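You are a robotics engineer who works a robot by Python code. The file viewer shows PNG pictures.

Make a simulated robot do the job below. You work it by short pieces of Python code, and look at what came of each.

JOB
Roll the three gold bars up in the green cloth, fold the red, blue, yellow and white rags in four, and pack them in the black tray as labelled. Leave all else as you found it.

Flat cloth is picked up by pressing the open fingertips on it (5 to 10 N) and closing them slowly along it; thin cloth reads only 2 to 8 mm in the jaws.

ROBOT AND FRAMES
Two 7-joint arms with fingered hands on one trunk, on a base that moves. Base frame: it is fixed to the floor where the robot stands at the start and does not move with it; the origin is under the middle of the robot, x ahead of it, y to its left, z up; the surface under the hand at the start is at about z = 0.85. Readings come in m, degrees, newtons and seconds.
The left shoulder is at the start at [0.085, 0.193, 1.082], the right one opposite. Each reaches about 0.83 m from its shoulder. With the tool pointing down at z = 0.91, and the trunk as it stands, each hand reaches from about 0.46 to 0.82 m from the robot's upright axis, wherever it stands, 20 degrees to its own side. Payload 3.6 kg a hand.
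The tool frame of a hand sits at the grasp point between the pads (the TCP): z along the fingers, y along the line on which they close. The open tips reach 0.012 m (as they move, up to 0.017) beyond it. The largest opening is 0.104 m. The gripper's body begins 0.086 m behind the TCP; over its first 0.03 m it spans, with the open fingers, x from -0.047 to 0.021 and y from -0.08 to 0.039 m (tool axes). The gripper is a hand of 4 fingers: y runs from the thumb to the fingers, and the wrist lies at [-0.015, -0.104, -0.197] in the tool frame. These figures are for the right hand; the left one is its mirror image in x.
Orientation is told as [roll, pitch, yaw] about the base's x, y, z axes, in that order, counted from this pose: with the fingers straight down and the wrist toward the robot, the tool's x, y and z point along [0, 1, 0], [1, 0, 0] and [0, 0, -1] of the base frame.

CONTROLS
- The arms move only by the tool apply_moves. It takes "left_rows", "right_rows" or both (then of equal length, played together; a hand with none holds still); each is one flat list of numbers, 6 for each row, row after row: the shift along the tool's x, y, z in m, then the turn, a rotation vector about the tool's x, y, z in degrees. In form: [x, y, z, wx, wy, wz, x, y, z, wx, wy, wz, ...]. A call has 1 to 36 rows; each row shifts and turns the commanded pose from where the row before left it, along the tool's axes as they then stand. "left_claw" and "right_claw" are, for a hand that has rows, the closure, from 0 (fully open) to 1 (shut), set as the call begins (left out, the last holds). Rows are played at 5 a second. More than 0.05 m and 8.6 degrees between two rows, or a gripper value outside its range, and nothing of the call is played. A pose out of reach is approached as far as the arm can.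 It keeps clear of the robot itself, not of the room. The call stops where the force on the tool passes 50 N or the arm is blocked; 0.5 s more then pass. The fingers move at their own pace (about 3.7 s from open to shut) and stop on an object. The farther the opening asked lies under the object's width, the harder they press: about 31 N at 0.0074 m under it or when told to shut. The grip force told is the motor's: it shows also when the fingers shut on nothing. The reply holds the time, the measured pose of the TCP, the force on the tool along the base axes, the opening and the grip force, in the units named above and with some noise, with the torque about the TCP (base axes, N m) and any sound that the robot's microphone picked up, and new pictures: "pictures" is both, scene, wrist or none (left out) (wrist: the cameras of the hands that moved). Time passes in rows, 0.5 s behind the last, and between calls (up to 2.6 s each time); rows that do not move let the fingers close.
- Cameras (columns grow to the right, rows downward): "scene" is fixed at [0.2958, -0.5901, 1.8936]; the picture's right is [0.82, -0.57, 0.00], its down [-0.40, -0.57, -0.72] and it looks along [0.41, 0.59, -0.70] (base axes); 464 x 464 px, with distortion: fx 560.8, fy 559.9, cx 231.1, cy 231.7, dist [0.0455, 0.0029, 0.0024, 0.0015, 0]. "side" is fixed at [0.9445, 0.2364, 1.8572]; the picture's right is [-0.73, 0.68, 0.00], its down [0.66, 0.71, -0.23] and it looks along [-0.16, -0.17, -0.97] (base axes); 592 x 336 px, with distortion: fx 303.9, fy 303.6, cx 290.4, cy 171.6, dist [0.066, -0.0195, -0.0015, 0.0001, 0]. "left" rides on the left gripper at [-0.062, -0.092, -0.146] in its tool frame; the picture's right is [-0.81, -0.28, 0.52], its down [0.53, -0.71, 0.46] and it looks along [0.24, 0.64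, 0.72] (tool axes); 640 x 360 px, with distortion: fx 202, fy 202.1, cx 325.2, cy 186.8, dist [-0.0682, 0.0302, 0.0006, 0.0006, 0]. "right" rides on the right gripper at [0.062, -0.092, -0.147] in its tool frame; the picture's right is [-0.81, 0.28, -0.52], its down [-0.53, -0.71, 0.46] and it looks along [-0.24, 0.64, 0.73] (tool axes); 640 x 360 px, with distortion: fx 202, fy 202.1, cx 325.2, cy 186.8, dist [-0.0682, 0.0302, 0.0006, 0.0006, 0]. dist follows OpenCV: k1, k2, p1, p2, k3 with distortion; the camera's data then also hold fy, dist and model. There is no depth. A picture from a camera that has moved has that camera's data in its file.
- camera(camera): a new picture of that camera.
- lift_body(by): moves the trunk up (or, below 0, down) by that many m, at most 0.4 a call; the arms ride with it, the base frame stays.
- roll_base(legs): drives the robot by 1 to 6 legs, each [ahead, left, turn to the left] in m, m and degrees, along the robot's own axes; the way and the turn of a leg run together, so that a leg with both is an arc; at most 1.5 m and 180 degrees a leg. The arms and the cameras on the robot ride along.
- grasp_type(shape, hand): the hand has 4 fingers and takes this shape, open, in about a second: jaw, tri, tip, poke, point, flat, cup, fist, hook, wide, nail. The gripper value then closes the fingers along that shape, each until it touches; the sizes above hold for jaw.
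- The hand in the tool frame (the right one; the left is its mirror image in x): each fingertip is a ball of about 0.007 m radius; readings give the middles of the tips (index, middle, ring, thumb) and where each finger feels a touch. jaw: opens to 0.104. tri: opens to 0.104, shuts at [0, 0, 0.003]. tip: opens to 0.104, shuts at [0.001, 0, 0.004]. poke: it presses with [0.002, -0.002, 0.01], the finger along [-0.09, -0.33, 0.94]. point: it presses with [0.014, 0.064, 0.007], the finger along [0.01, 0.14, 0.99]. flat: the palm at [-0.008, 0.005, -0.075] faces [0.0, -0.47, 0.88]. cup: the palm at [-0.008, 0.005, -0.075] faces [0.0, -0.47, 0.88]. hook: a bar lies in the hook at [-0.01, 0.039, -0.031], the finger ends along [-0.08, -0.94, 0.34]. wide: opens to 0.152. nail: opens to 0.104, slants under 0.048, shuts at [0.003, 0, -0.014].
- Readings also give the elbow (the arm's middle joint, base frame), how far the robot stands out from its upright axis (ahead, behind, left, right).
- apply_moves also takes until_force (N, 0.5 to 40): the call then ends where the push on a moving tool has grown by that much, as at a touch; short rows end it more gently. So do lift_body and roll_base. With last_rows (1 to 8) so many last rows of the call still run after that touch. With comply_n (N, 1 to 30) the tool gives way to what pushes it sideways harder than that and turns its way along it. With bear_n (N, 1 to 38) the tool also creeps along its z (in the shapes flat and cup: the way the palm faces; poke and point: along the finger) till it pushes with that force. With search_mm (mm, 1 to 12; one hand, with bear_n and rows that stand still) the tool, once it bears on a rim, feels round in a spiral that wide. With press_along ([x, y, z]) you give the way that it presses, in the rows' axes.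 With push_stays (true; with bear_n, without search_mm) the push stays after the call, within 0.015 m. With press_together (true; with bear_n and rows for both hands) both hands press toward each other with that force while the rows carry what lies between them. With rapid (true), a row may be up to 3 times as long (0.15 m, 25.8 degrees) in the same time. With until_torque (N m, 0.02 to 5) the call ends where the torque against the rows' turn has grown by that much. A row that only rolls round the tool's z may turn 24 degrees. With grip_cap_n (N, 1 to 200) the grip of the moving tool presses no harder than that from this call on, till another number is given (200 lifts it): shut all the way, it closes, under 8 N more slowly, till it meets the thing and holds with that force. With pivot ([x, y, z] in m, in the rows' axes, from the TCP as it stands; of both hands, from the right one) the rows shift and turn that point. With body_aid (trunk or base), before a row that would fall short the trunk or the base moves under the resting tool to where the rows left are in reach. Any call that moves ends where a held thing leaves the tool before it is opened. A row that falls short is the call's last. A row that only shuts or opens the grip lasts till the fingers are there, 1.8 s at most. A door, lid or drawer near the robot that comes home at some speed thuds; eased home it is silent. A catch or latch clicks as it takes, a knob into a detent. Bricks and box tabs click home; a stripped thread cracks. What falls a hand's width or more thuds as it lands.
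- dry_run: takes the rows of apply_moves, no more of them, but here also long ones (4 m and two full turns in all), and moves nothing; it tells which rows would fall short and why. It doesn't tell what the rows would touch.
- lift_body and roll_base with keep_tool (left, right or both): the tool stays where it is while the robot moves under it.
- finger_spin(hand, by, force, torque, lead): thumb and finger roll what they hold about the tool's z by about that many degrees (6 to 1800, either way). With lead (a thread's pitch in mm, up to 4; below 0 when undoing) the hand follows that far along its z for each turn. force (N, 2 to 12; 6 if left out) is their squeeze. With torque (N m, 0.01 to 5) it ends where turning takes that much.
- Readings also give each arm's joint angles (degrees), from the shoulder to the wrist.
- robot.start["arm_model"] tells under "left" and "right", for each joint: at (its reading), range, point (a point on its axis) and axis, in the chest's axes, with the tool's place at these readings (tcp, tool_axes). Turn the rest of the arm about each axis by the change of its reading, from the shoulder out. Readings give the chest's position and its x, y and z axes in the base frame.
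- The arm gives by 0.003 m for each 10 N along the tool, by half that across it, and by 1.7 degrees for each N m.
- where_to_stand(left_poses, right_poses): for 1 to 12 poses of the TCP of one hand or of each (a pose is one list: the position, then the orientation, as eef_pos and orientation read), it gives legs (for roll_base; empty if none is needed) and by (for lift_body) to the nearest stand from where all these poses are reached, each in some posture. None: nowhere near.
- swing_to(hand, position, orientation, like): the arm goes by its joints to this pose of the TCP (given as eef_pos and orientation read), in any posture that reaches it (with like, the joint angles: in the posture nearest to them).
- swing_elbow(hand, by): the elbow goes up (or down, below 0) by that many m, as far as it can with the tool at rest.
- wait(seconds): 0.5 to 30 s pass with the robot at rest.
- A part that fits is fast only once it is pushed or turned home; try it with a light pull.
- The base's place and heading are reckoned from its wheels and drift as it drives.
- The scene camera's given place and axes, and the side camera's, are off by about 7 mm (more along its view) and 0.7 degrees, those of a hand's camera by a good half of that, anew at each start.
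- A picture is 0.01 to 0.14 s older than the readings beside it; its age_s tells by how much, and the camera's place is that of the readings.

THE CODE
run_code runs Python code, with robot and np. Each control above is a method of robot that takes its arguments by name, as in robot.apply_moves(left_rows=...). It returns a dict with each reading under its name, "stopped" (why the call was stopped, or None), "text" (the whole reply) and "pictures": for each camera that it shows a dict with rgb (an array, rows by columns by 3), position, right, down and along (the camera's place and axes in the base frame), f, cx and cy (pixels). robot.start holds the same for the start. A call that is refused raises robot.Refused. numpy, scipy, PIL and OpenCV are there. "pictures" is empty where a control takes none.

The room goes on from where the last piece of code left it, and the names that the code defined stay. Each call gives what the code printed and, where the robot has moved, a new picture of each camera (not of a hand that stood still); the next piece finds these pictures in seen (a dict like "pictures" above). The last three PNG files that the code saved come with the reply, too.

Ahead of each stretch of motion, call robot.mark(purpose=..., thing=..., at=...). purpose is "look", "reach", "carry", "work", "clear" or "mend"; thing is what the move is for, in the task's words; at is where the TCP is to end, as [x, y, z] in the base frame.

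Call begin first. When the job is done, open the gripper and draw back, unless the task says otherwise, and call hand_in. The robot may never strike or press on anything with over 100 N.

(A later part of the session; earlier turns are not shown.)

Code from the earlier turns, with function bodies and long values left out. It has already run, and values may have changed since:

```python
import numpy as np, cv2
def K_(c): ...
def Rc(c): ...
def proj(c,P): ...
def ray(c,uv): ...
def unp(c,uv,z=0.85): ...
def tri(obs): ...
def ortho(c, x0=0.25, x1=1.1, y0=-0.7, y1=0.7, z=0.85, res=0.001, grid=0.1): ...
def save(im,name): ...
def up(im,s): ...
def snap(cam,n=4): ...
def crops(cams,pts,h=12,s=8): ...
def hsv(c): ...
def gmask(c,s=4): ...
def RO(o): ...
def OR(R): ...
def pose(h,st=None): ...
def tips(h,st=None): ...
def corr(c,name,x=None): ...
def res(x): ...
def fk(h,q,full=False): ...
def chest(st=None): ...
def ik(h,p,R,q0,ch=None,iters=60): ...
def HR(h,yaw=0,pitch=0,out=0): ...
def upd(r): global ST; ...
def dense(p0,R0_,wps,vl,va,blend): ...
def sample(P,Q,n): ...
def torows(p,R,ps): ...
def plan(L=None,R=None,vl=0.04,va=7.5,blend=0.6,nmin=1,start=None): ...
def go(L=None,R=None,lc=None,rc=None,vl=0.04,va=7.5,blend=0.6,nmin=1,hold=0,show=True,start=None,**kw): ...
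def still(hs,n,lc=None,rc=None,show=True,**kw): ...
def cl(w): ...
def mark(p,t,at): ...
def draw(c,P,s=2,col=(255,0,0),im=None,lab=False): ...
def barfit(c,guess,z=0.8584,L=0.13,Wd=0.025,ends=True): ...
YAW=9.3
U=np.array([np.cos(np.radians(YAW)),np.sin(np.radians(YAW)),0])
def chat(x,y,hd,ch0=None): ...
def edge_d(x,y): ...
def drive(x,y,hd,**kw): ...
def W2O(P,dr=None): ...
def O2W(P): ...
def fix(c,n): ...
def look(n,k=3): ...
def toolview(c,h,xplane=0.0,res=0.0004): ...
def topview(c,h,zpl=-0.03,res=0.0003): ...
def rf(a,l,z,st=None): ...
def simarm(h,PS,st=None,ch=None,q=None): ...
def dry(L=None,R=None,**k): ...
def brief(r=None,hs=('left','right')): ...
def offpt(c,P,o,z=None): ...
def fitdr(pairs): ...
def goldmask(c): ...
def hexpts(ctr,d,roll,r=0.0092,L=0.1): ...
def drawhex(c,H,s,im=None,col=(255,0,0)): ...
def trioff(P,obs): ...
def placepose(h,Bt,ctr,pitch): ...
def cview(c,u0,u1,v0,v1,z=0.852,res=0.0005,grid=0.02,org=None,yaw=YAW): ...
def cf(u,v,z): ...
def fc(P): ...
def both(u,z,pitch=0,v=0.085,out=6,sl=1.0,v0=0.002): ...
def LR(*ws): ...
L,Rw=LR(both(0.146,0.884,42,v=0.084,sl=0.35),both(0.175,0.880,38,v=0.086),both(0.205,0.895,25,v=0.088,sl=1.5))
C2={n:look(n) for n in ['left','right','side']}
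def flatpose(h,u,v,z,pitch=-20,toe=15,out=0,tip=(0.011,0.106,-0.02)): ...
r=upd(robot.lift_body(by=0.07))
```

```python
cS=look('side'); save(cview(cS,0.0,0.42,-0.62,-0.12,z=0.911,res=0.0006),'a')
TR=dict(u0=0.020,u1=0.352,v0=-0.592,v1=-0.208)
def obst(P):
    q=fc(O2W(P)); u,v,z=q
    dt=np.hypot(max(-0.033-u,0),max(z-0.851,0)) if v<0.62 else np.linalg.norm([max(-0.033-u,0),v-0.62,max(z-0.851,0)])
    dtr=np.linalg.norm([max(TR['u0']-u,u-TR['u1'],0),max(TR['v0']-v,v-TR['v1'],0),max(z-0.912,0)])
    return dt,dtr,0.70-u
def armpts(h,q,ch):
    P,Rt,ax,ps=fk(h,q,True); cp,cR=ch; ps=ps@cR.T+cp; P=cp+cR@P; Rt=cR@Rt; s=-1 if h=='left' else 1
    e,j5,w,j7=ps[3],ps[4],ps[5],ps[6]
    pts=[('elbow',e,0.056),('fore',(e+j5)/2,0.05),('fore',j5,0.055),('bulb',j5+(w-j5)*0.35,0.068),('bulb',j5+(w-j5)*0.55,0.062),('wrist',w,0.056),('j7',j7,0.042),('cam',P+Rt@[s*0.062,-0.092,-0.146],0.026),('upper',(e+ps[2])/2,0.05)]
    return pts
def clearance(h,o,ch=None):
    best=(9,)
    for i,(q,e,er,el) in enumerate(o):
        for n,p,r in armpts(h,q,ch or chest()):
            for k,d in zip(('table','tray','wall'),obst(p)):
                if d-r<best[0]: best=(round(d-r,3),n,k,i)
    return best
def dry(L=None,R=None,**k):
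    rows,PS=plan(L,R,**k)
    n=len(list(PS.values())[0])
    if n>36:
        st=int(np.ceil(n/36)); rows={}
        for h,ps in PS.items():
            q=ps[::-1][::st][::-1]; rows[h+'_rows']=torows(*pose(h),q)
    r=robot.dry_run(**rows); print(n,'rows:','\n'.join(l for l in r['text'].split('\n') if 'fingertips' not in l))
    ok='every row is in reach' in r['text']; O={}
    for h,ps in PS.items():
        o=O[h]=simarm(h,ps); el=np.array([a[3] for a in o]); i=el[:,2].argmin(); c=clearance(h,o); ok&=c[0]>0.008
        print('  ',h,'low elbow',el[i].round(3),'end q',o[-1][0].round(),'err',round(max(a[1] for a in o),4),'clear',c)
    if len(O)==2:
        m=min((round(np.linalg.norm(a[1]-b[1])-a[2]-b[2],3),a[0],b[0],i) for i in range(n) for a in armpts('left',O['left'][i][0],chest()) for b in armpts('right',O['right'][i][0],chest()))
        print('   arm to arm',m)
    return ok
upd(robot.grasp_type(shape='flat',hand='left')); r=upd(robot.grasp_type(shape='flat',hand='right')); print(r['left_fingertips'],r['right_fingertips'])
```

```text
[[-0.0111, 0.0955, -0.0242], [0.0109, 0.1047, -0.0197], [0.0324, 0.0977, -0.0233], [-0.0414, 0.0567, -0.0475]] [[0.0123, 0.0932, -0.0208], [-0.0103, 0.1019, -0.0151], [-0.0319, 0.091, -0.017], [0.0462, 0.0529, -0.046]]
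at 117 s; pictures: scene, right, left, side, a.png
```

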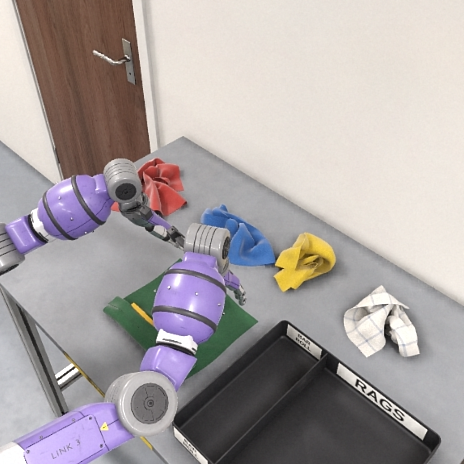

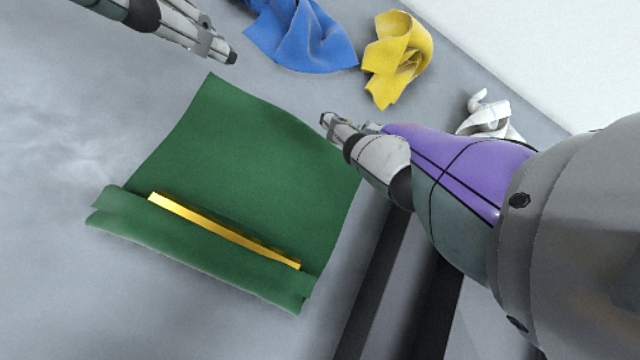

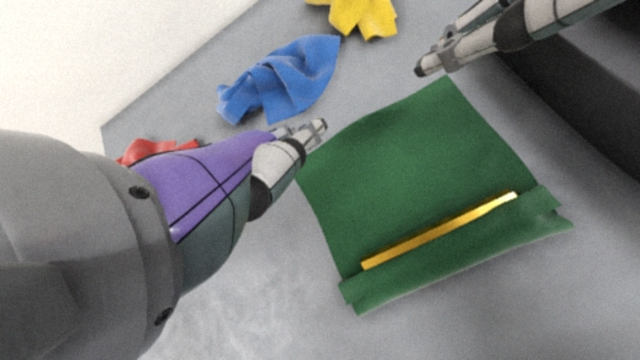

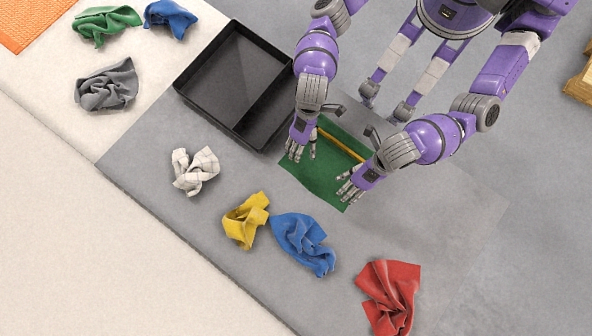

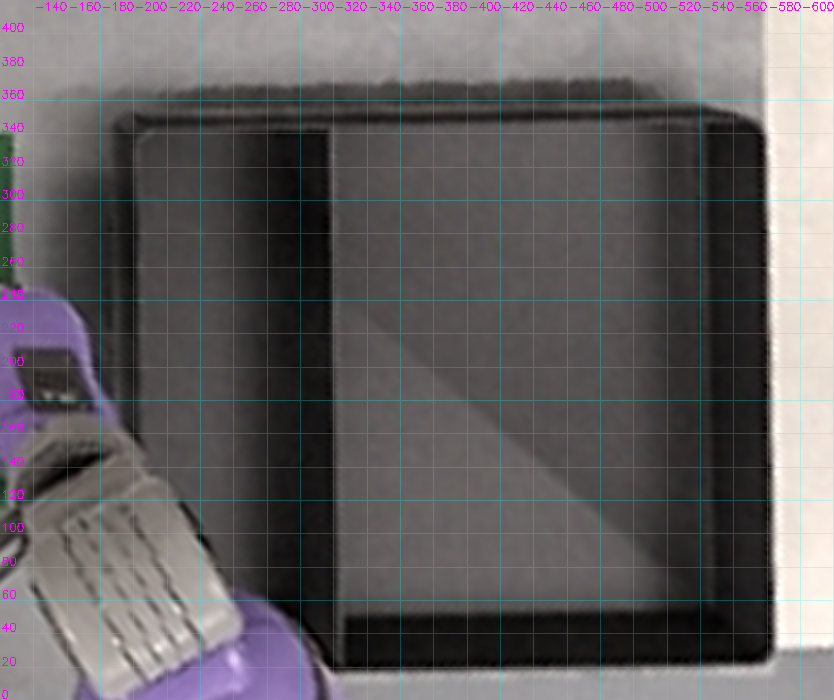

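```python
TR=dict(u0=0.018,u1=0.352,v0=-0.585,v1=-0.195)
def fl(u,z,pitch=-19,toe=11,v=0.058,sl=1.0):
    a=flatpose('left',u,v+0.002,z,pitch,toe,tip=(0.011,0.1047,-0.0197)); b=flatpose('right',u,-v+0.002,z,pitch,toe,tip=(0.011,0.1047,-0.0197))
    return a+(sl,),b+(sl,)
L,Rw=LR(fl(0.15,0.93,-10),fl(0.118,0.893))
L2,R2=LR(fl(0.118,0.878),fl(0.25,0.872))
dry(L=L+L2,R=Rw+R2)
```

```text
14 rows: every row is in reach
   left low elbow [0.147 0.419 0.919] end q [ 66.  30. -54. 104.   6. -61.  50.] err 0.0002 clear (np.float64(0.036), 'bulb', 'table', 13)
   right low elbow [ 0.295 -0.312  0.951] end q [ 73.  35. -63. 105.   8. -60.  59.] err 0.0002 clear (np.float64(0.021), 'bulb', 'tray', 13)
   arm to arm (np.float64(0.004), 'cam', 'cam', 6)
at 117 s; pictures: scene, side
```

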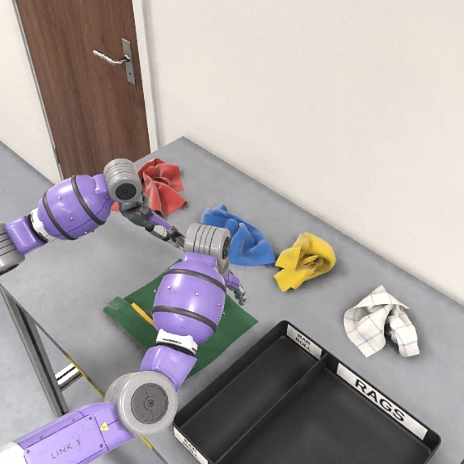

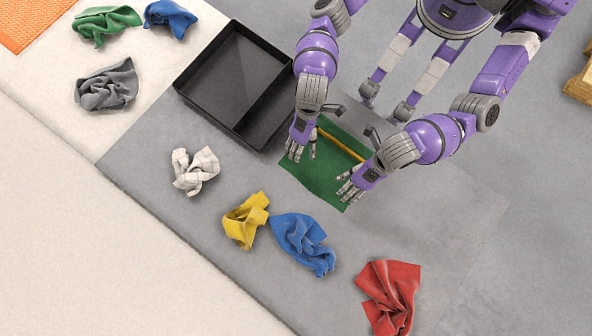

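```python
def fl(u,z,pitch=-19,toe=12,v=0.061,sl=1.0):
    a=flatpose('left',u,v+0.002,z,pitch,toe,tip=(0.011,0.1047,-0.0197)); b=flatpose('right',u,-v+0.002,z,pitch,toe,tip=(0.011,0.1047,-0.0197))
    return a+(sl,),b+(sl,)
L,Rw=LR(fl(0.15,0.93,-10),fl(0.122,0.893))
if dry(L=L,R=Rw): r=go(L=L,R=Rw)
print(fc(tips('left')),fc(tips('right')))
C2={n:look(n) for n in ['left','right','side']}
save(up(C2['right']['rgb'][0:280,60:500],3),'a'); save(cview(C2['side'],-0.04,0.36,-0.2,0.2,res=0.0005,z=0.872),'c')
```

```text
10 rows: every row is in reach
   left low elbow [0.139 0.424 0.92 ] end q [ 52.  38. -53. 133.  -2. -75.  55.] err 0.0002 clear (np.float64(0.08), 'j7', 'table', 9)
   right low elbow [ 0.29  -0.321  0.953] end q [ 61.  44. -64. 133.  -1. -75.  65.] err 0.0002 clear (np.float64(0.08), 'j7', 'table', 9)
   arm to arm (np.float64(0.016), 'cam', 'cam', 5)
t 119.9 stopped: None
  left [0.463  0.1715 0.8393] [  0.  -18.9  -2.4] F [0.0, 0.0, 0.5] w 0.0959 g 0.1 elb [0.145, 0.428, 0.926]
  right [0.4844 0.0357 0.841 ] [  0.  -19.   21.3] F [0.0, 0.0, -0.1] w 0.0 g 0.1 elb [0.29, -0.32, 0.952]
[[0.1081 0.0433 0.8931]
 [0.1225 0.0627 0.8919]
 [0.1192 0.0854 0.893 ]
 [0.0593 0.0238 0.9016]] [[ 0.1074 -0.0374  0.8949]
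 [ 0.1228 -0.0583  0.8946]
 [ 0.1187 -0.0807  0.8957]
 [ 0.0571 -0.0204  0.9035]]
at 120 s; pictures: scene, right, left, side, a.png, c.png
```

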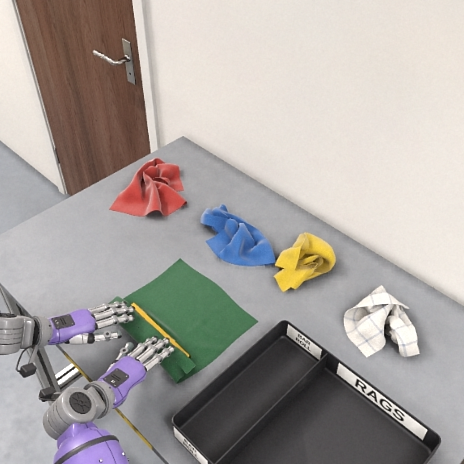

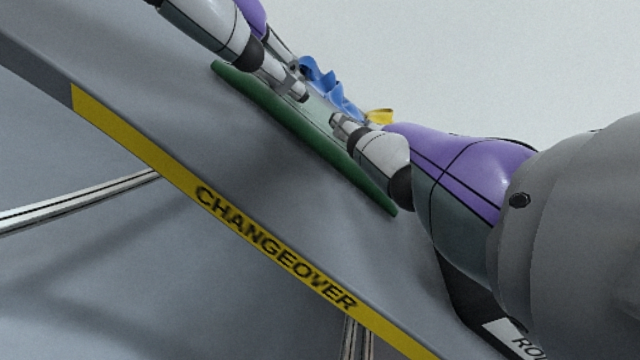

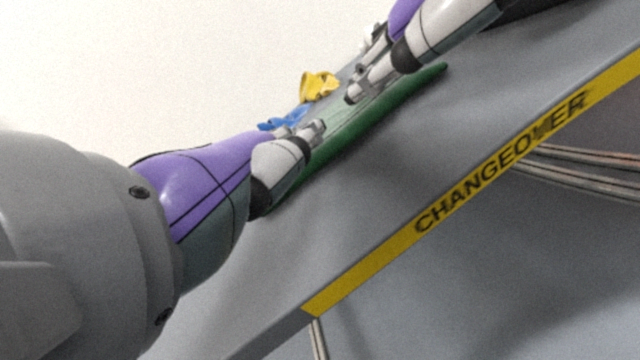

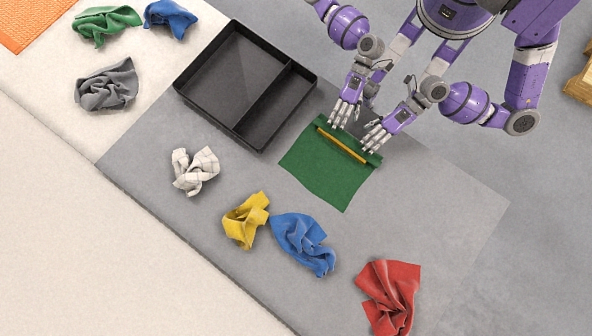

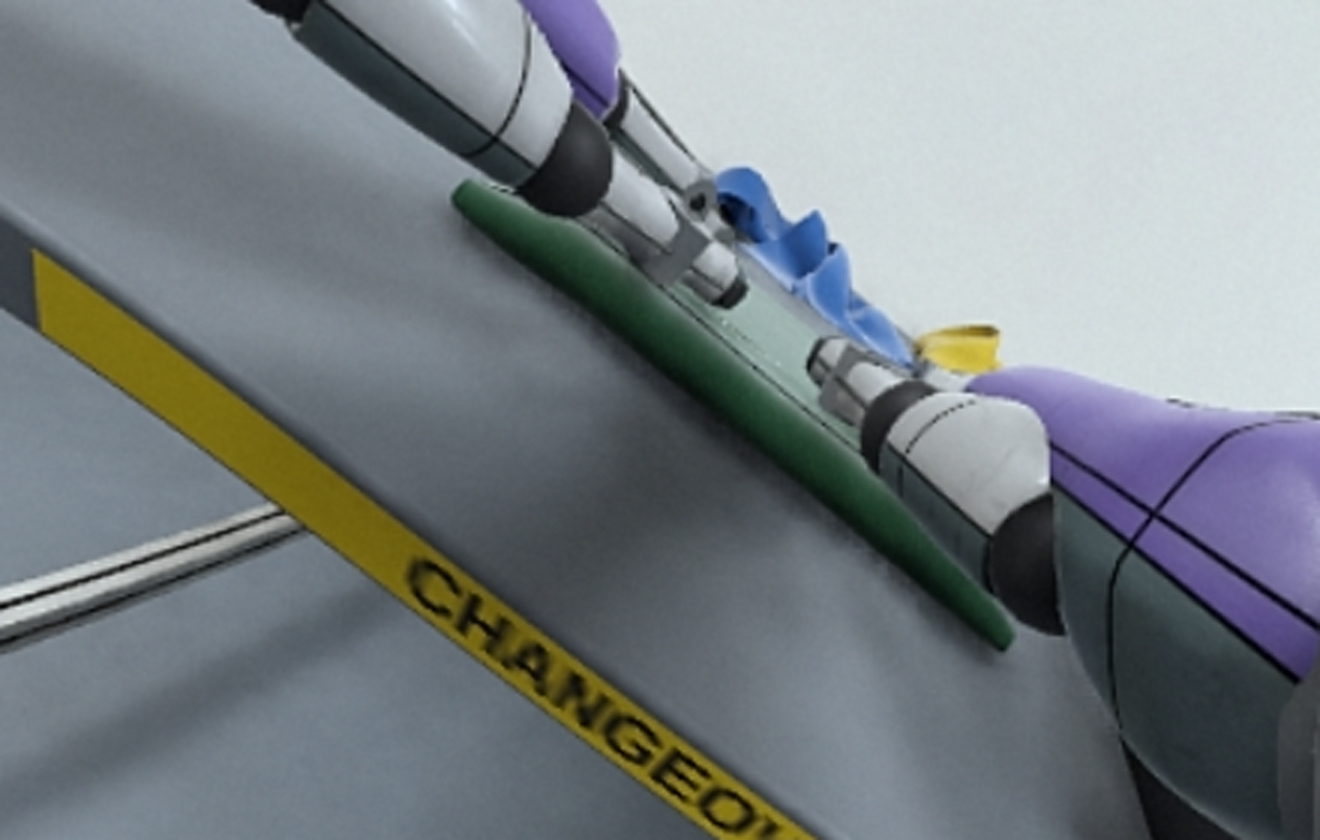

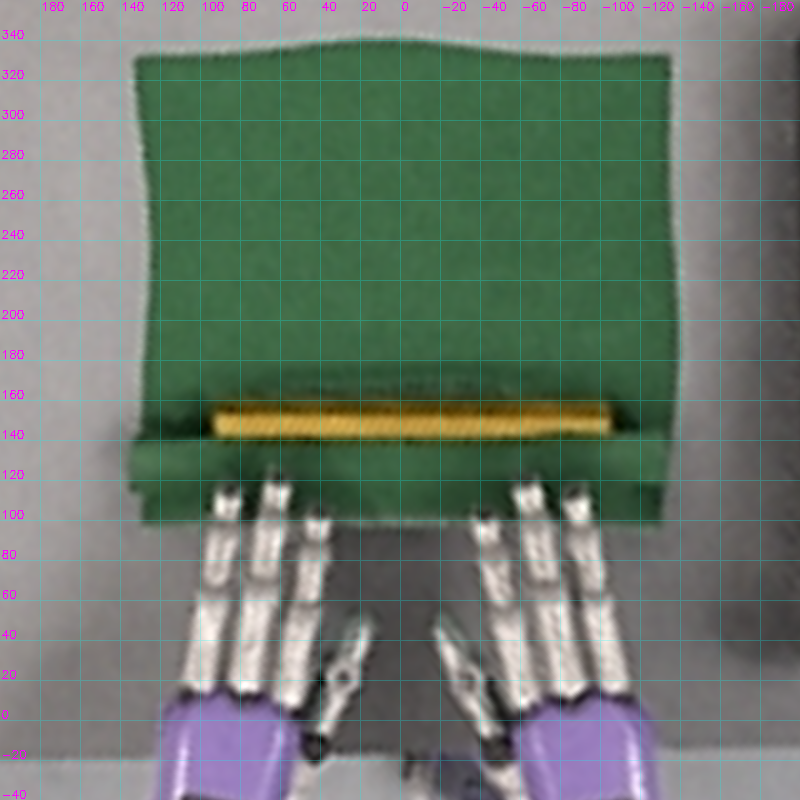

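```python
def fl(u,z,pitch=-19,toe=12,v=0.061,sl=1.0,out=0,v0=0.002):
    a=flatpose('left',u,v+v0,z,pitch,toe,out,tip=(0.011,0.1047,-0.0197)); b=flatpose('right',u,-v+v0,z,pitch,toe,out,tip=(0.011,0.1047,-0.0205))
    return a+(sl,),b+(sl,)
mark('work','roll the green cloth over the bars',fl(0.18,0.878)[0][0])
L,Rw=LR(fl(0.128,0.8775,out=3))
r=go(L=L,R=Rw,vl=0.005,va=2,blend=0.2,hold=2); print(fc(tips('left')),fc(tips('right')))
L,Rw=LR(fl(0.178,0.8765,out=3))
r=go(L=L,R=Rw,vl=0.007,blend=0.3,hold=1)
C2={n:look(n) for n in ['scene','right','side']}
save(up(C2['scene']['rgb'][240:400,70:270],6),'a'); save(cview(C2['side'],-0.04,0.36,-0.2,0.2,res=0.0005,z=0.868),'c')
```

```text
t 121.4 stopped: None
  left [0.4681 0.1719 0.826 ] [ -3.  -19.   -2.6] F [0.0, 0.2, -0.2] w 0.0959 g 0.0 elb [0.137, 0.433, 0.927]
  right [0.4909 0.0372 0.8243] [  3.2 -19.2  21.2] F [-0.1, -0.2, 0.1] w 0.0 g 0.0 elb [0.282, -0.327, 0.952]
     left_mean force : [-0.02, 0.27, 0.04]
     right_mean force : [-0.14, -0.06, 0.02]
[[0.1131 0.0439 0.8805]
 [0.1279 0.063  0.8781]
 [0.1251 0.0857 0.8782]
 [0.064  0.0259 0.8903]] [[ 0.114  -0.0385  0.8791]
 [ 0.1297 -0.0591  0.8776]
 [ 0.126  -0.0816  0.8775]
 [ 0.0635 -0.0228  0.8889]]
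t 123.5 stopped: None
  left [0.5178 0.1793 0.8246] [ -3.  -19.   -2.7] F [-0.1, 0.5, 0.0] w 0.0959 g 0.0 elb [0.164, 0.423, 0.93]
  right [0.5397 0.0442 0.8235] [  2.8 -18.7  21.4] F [-0.3, 0.0, -0.1] w 0.0 g 0.0 elb [0.302, -0.31, 0.955]
at 124 s; pictures: scene, right, left, side, a.png, c.png
```

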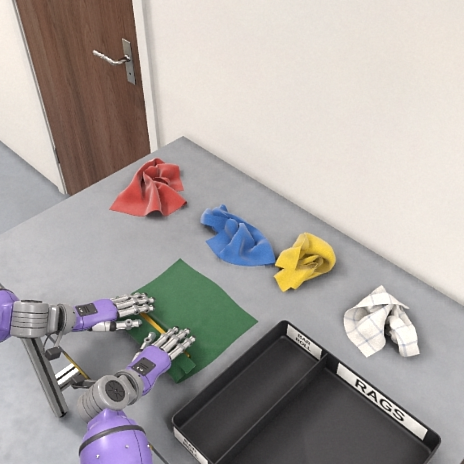

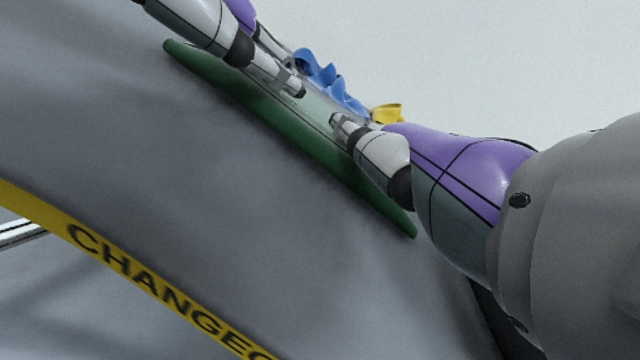

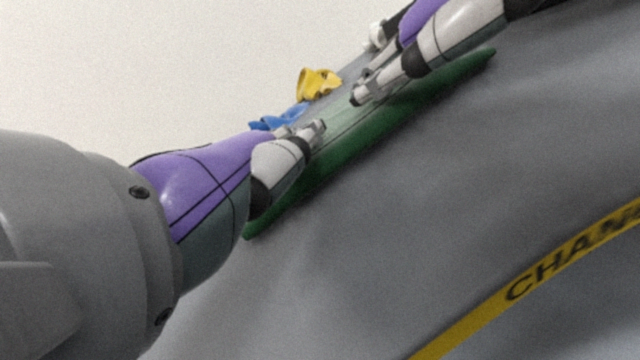

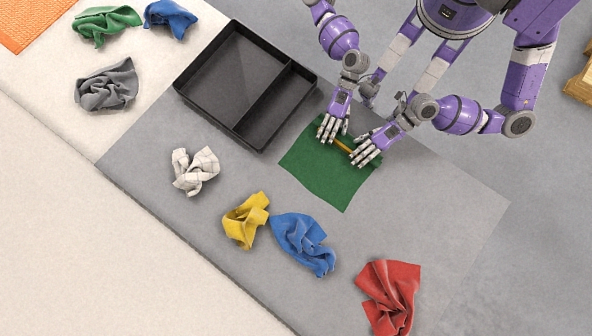

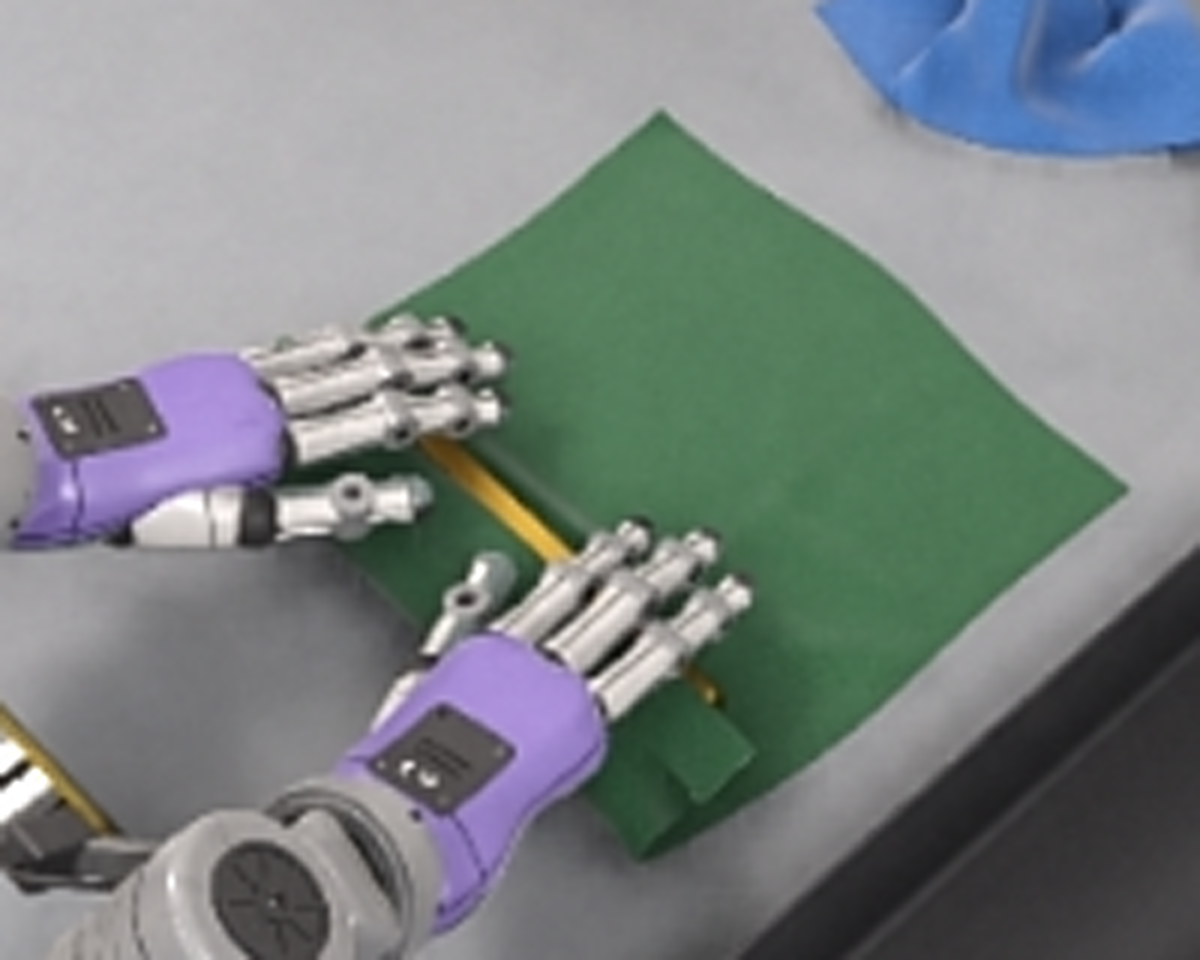

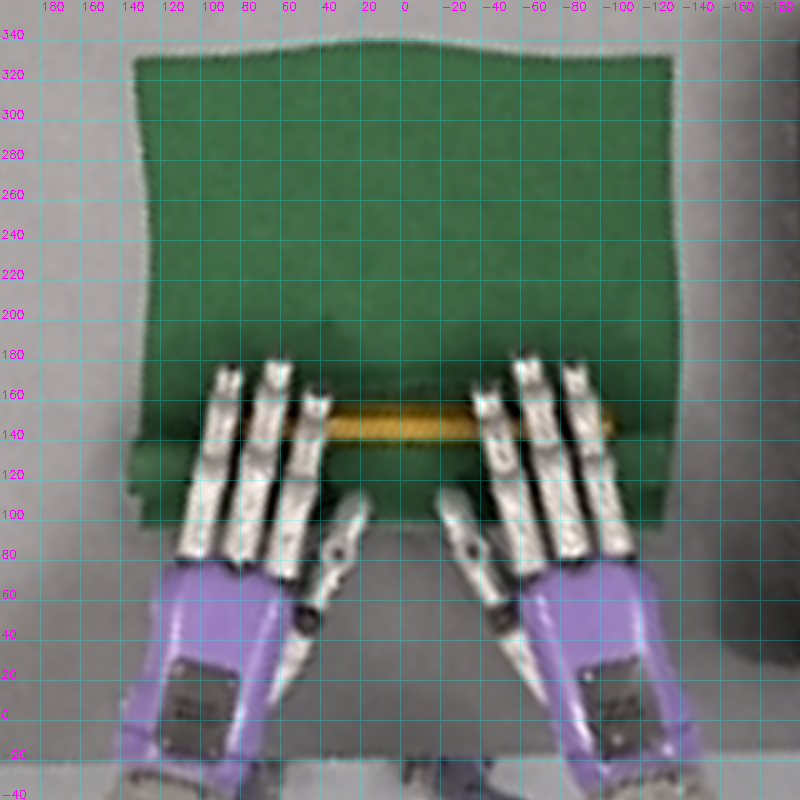

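```python
L,Rw=LR(fl(0.15,0.880,out=3),fl(0.126,0.8775,out=3))
r=go(L=L,R=Rw,vl=0.02,blend=0.3,show=False)
r=still(['left','right'],5,bear_n=3); print(fc(tips('left')),fc(tips('right')))
def shift(d,n,hs=('left','right'),hold=0,**kw):
    a={}
    for h in hs:
        dd=d[h] if isinstance(d,dict) else d
        t=pose(h)[1].T@np.array(dd,float)/n; a[h+'_rows']=[float(x) for x in list(t)+[0,0,0]]*n+[0.0]*6*hold
    r=upd(robot.apply_moves(**a,**kw)); brief(r,hs); return r
r=shift(0.05*U,10,bear_n=3,press_along=[float(x) for x in pose('left')[1].T@[0,0,-1]]) if False else shift(0.05*U,10,bear_n=3)
print(fc(tips('left')),fc(tips('right')))
C2={n:look(n) for n in ['scene','right','side']}
save(up(C2['scene']['rgb'][240:400,70:270],6),'a'); save(cview(C2['side'],-0.04,0.36,-0.2,0.2,res=0.0005,z=0.868),'c')
```

```text
t 126.6 stopped: None
  left [0.4652 0.1721 0.8221] [ -2.9 -19.5  -3.2] F [0.1, 0.2, 2.8] w 0.0959 g 0.1 elb [0.133, 0.436, 0.927]
  right [0.4877 0.0373 0.8206] [  3.1 -19.5  21.3] F [0.0, 0.2, 2.2] w 0.0 g 0.0 elb [0.277, -0.326, 0.947]
     left_mean force : [0.16, 0.29, 1.71]
     right_mean force : [-0.1, -0.01, 1.16]
[[0.1095 0.0438 0.8773]
 [0.1266 0.0621 0.8756]
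 [0.1213 0.0852 0.8767]
 [0.0602 0.0263 0.8867]] [[ 0.1101 -0.0389  0.8771]
 [ 0.1262 -0.0577  0.8761]
 [ 0.122  -0.0819  0.8755]
 [ 0.06   -0.0221  0.8853]]
t 129.1 stopped: None
  left [0.5135 0.1805 0.8153] [ -2.9 -19.1  -3.2] F [0.0, 0.2, 0.5] w 0.0959 g 0.1 elb [0.158, 0.426, 0.929]
  right [0.5363 0.0452 0.814 ] [  3.1 -19.2  21.3] F [-0.7, -0.1, 0.2] w 0.0959 g 0.0 elb [0.295, -0.31, 0.948]
     right_touch : [None, [-0.0124, 0.1113, -0.0142], None, None]
[[0.1588 0.0436 0.8703]
 [0.1748 0.0622 0.8672]
 [0.1718 0.0865 0.8685]
 [0.1096 0.0267 0.8796]] [[ 0.1602 -0.038   0.8691]
 [ 0.1755 -0.0577  0.8674]
 [ 0.1719 -0.0814  0.8674]
 [ 0.1095 -0.0221  0.8786]]
at 129 s; pictures: scene, right, left, side, a.png, c.png
```

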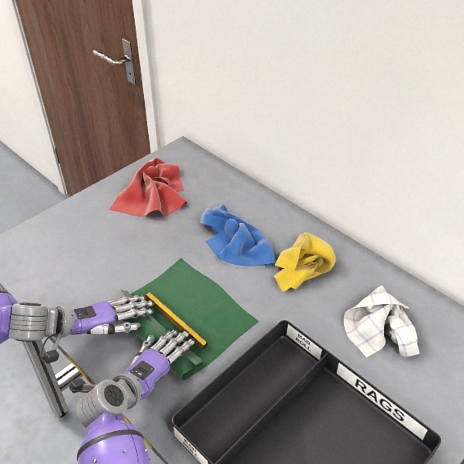

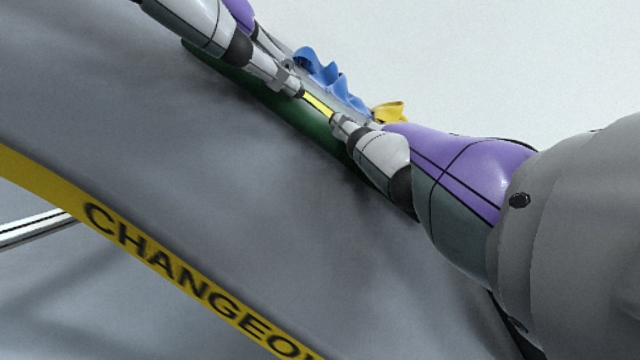

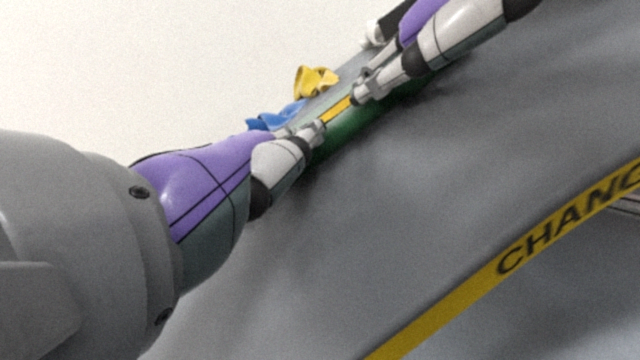

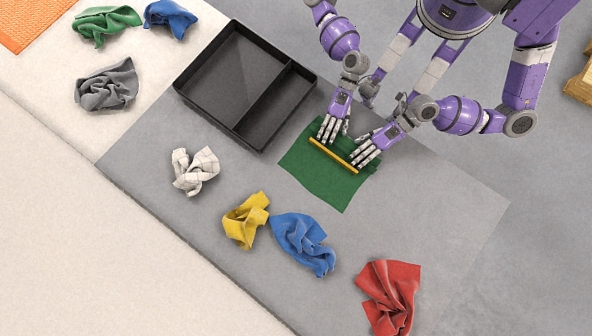

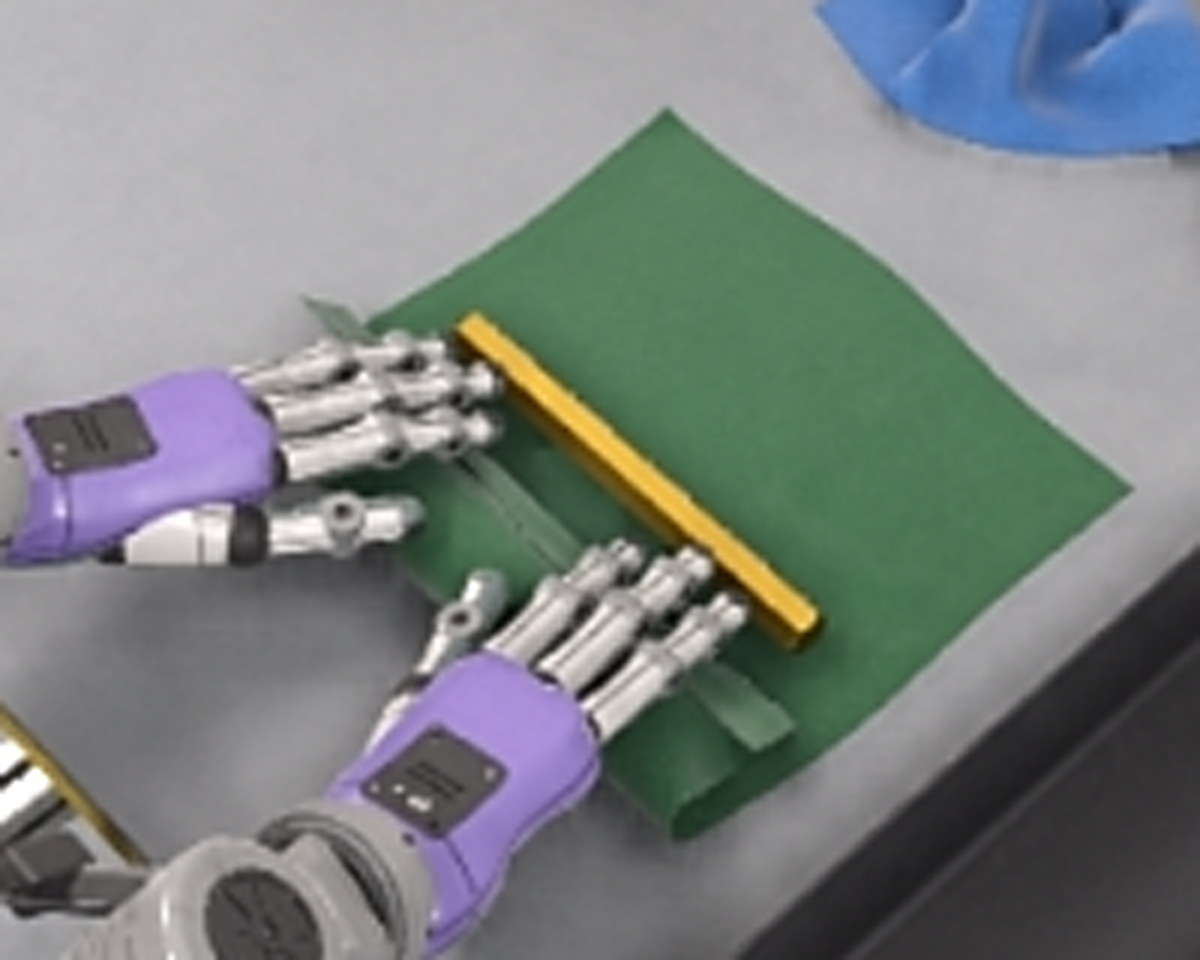

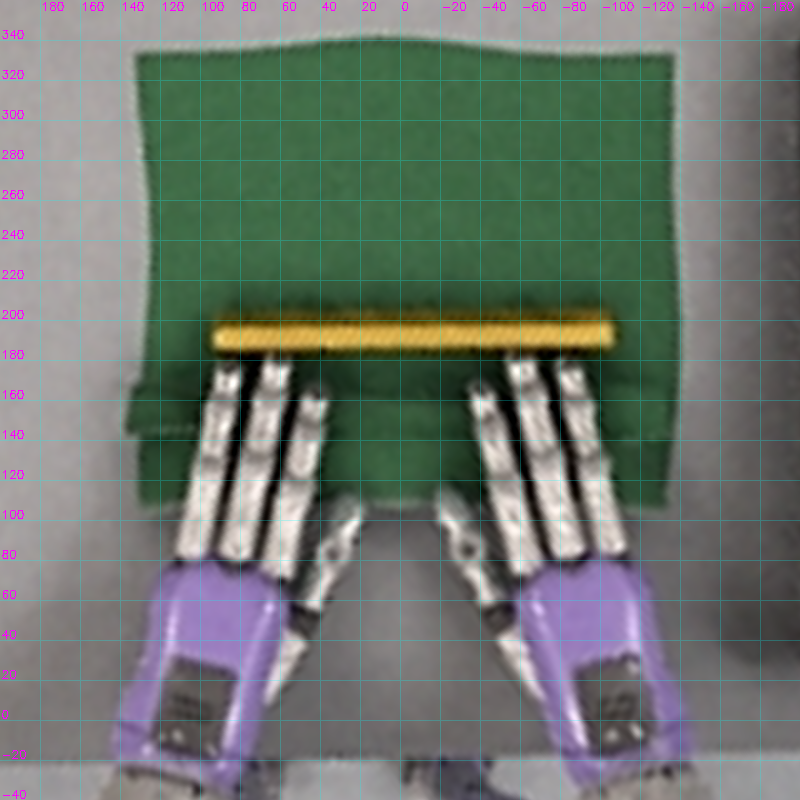

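```python
mark('mend','front gold bar back to the others',cf(0.125,0.085,0.866))
L,Rw=LR(fl(0.175,0.90,out=3,sl=0.6),both(0.150,0.905,0,v=0.083))
if dry(L=L,R=Rw): r=go(L=L,R=Rw)
upd(robot.grasp_type(shape='jaw',hand='left')); r=upd(robot.grasp_type(shape='jaw',hand='right'))
C2={n:look(n) for n in ['left','right','side','scene']}
save(up(C2['right']['rgb'][40:320,0:440],3),'a');save(up(C2['left']['rgb'][40:320,200:640],3),'b'); save(cview(C2['side'],-0.04,0.36,-0.2,0.2,res=0.0005,z=0.868),'c')
```

```text
8 rows: every row is in reach
   left low elbow [0.158 0.426 0.929] end q [ 80.  27. -46. 103.  32. -89.  50.] err 0.0002 clear (np.float64(0.044), 'j7', 'table', 0)
   right low elbow [ 0.295 -0.31   0.949] end q [ 84.  32. -53. 104.  36. -86.  55.] err 0.0002 clear (np.float64(0.042), 'j7', 'table', 0)
   arm to arm (np.float64(0.021), 'cam', 'cam', 6)
t 131.2 stopped: None
  left [0.5801 0.2045 0.9049] [-6.   0.3  9.7] F [-0.2, 0.3, 0.1] w 0.0959 g 0.0 elb [0.266, 0.39, 0.985]
  right [0.6057 0.0408 0.9046] [6.1 0.6 9.3] F [-0.2, 0.1, -0.1] w 0.0959 g 0.1 elb [0.377, -0.25, 1.005]
at 135 s; pictures: scene, right, left, side, a.png, b.png, c.png
```

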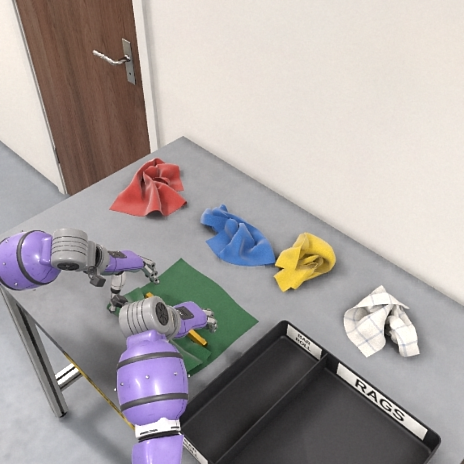

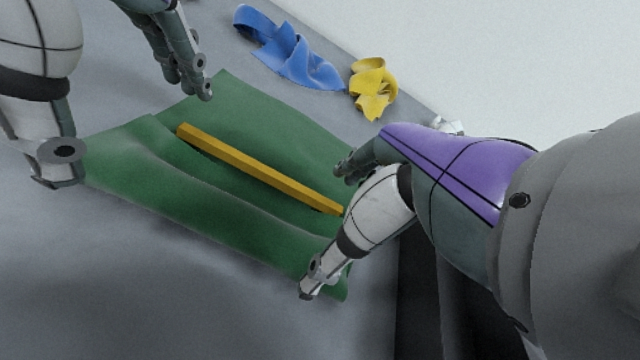

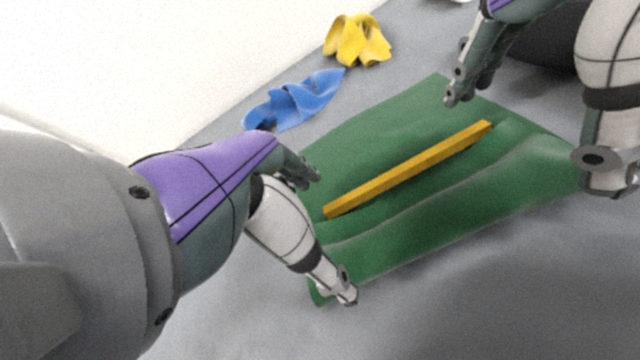

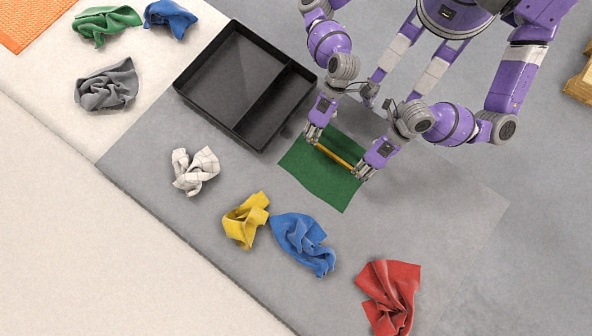

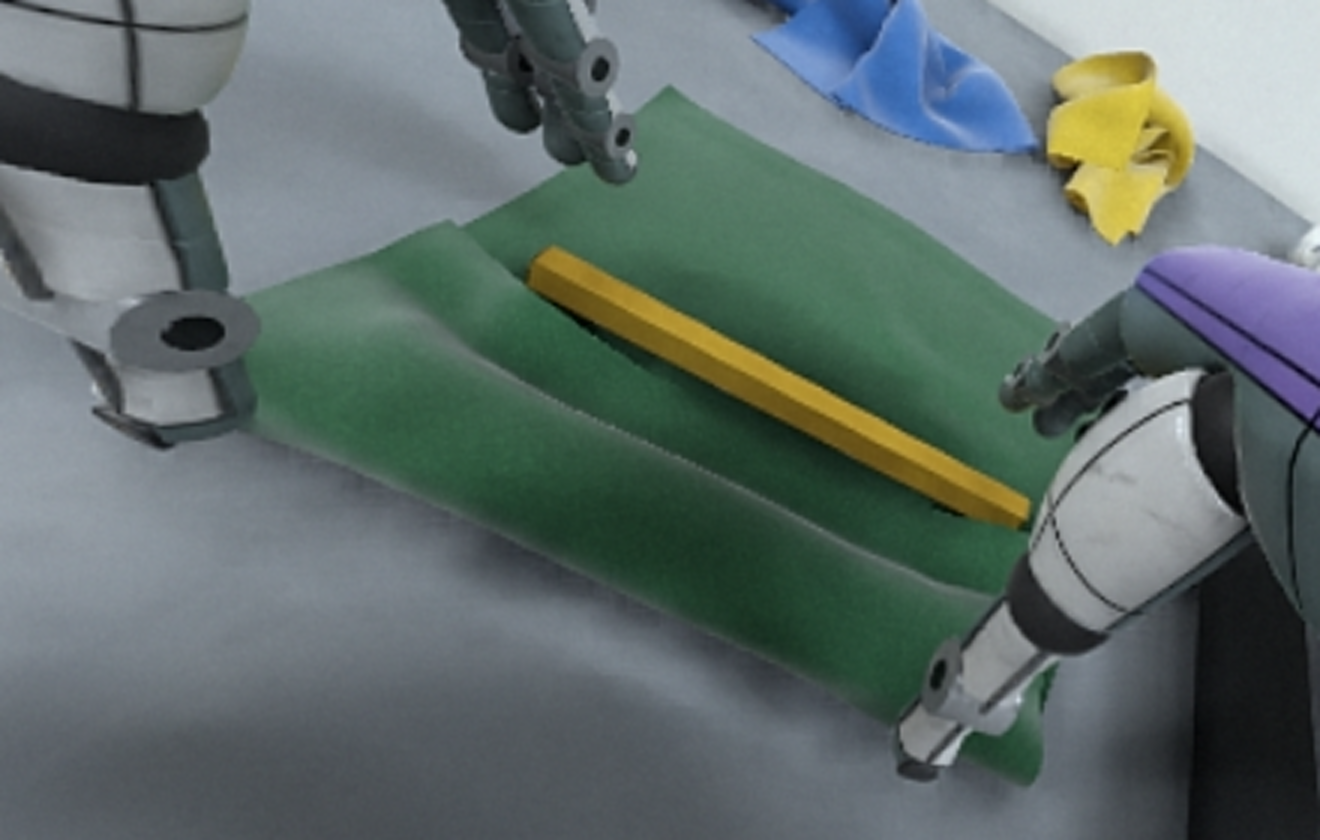

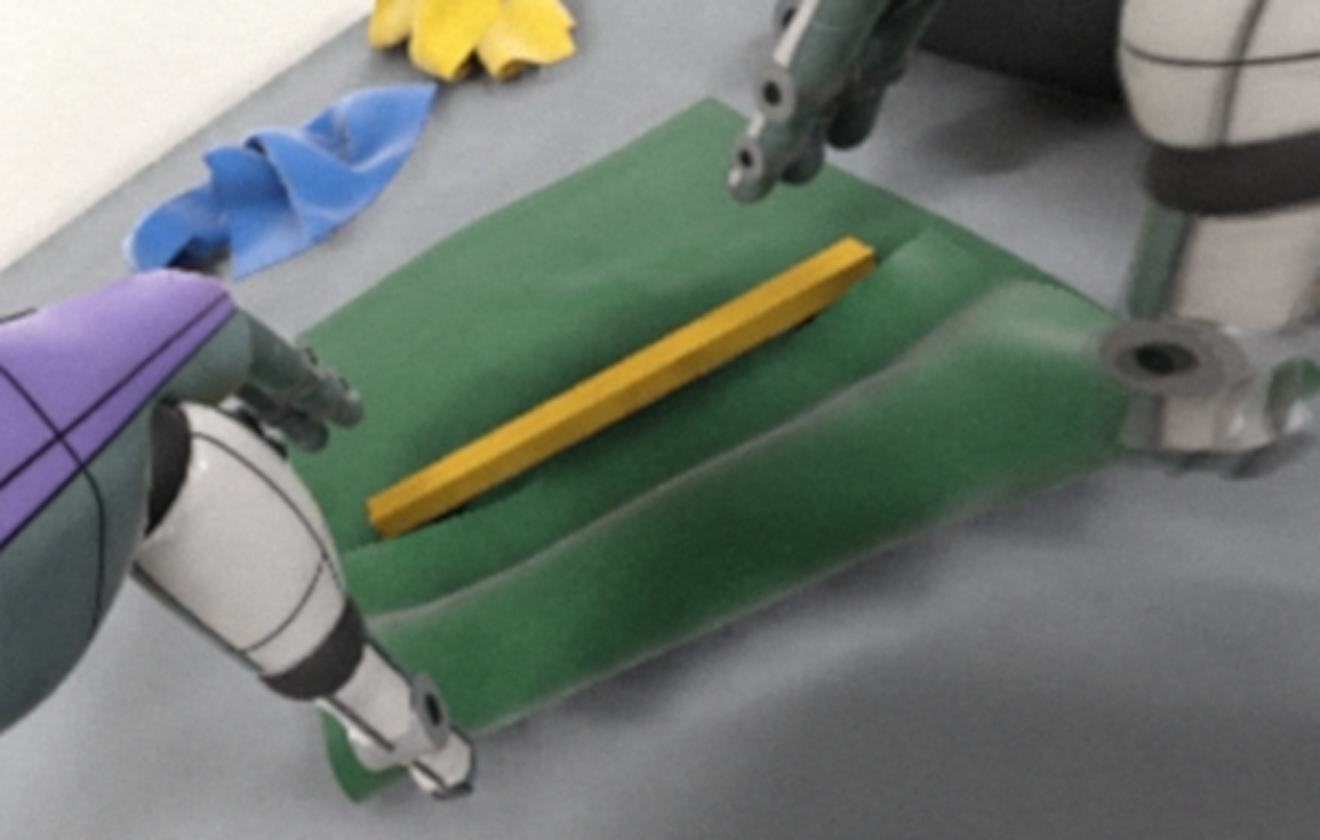

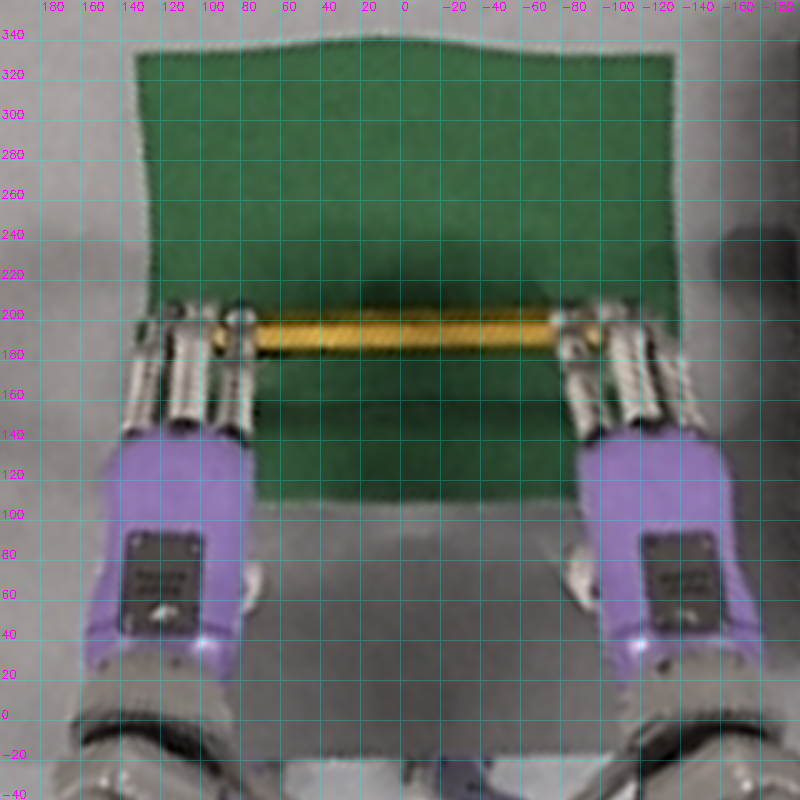

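```python
q=[cf(0.186,0.133,0.855),cf(0.186,-0.13,0.855),cf(0.186,0.0,0.855)]
C2={n:look(n,6) for n in ['left','right','side','scene']}
save(crops(C2,q,h=24,s=7),'a')
```

```text
at 140 s; pictures: a.png
```

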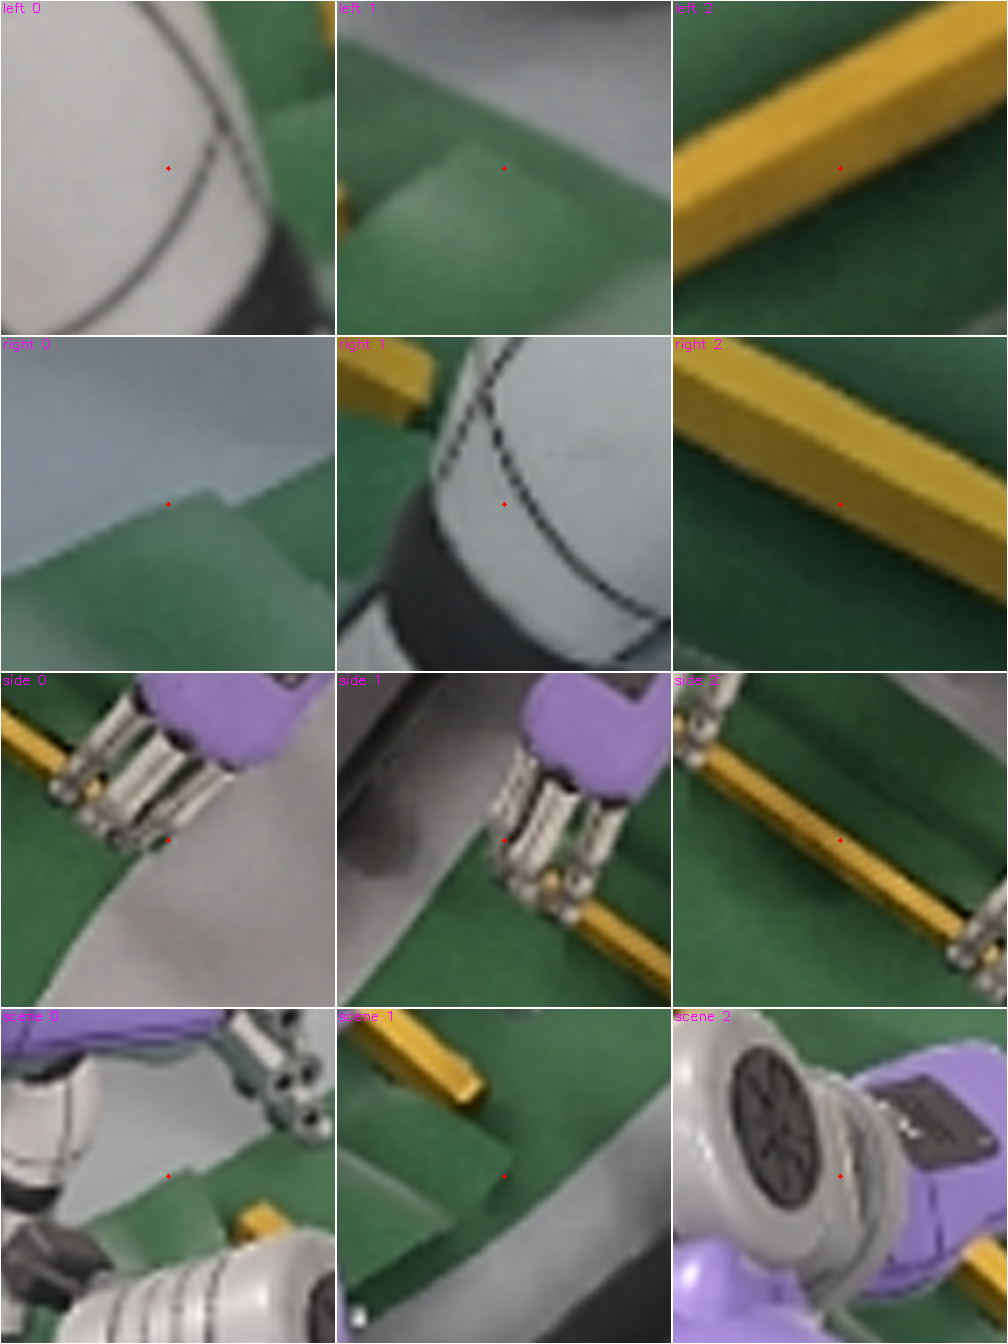

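```python
a=trioff(q[0],{'right':(5.7,-2.1),'scene':(2.7,-1.2)}); b=trioff(q[1],{'left':(-4,-4.4),'scene':(1.5,-3.2)})
print(fc(a[0]),a[1],fc(b[0]),b[1])
def enh(im,g=2.2):
    f=im.astype(np.float32); b=cv2.GaussianBlur(f,(0,0),25); return np.clip(b*0.6+60+(f-b)*g,0,255).astype(np.uint8)
save(np.vstack([enh(cview(C2[n],0.08,0.24,-0.17,0.17,z=0.854,res=0.0003,grid=0.02)) for n in ['left','right']]),'a')
```

```text
[0.1948 0.1351 0.8507] [0.00030995865610483744, 0.00030995865610480714] [ 0.1912 -0.1287  0.8591] [0.0007261402141163694, 0.0007261402141164521]
at 140 s; pictures: a.png
```

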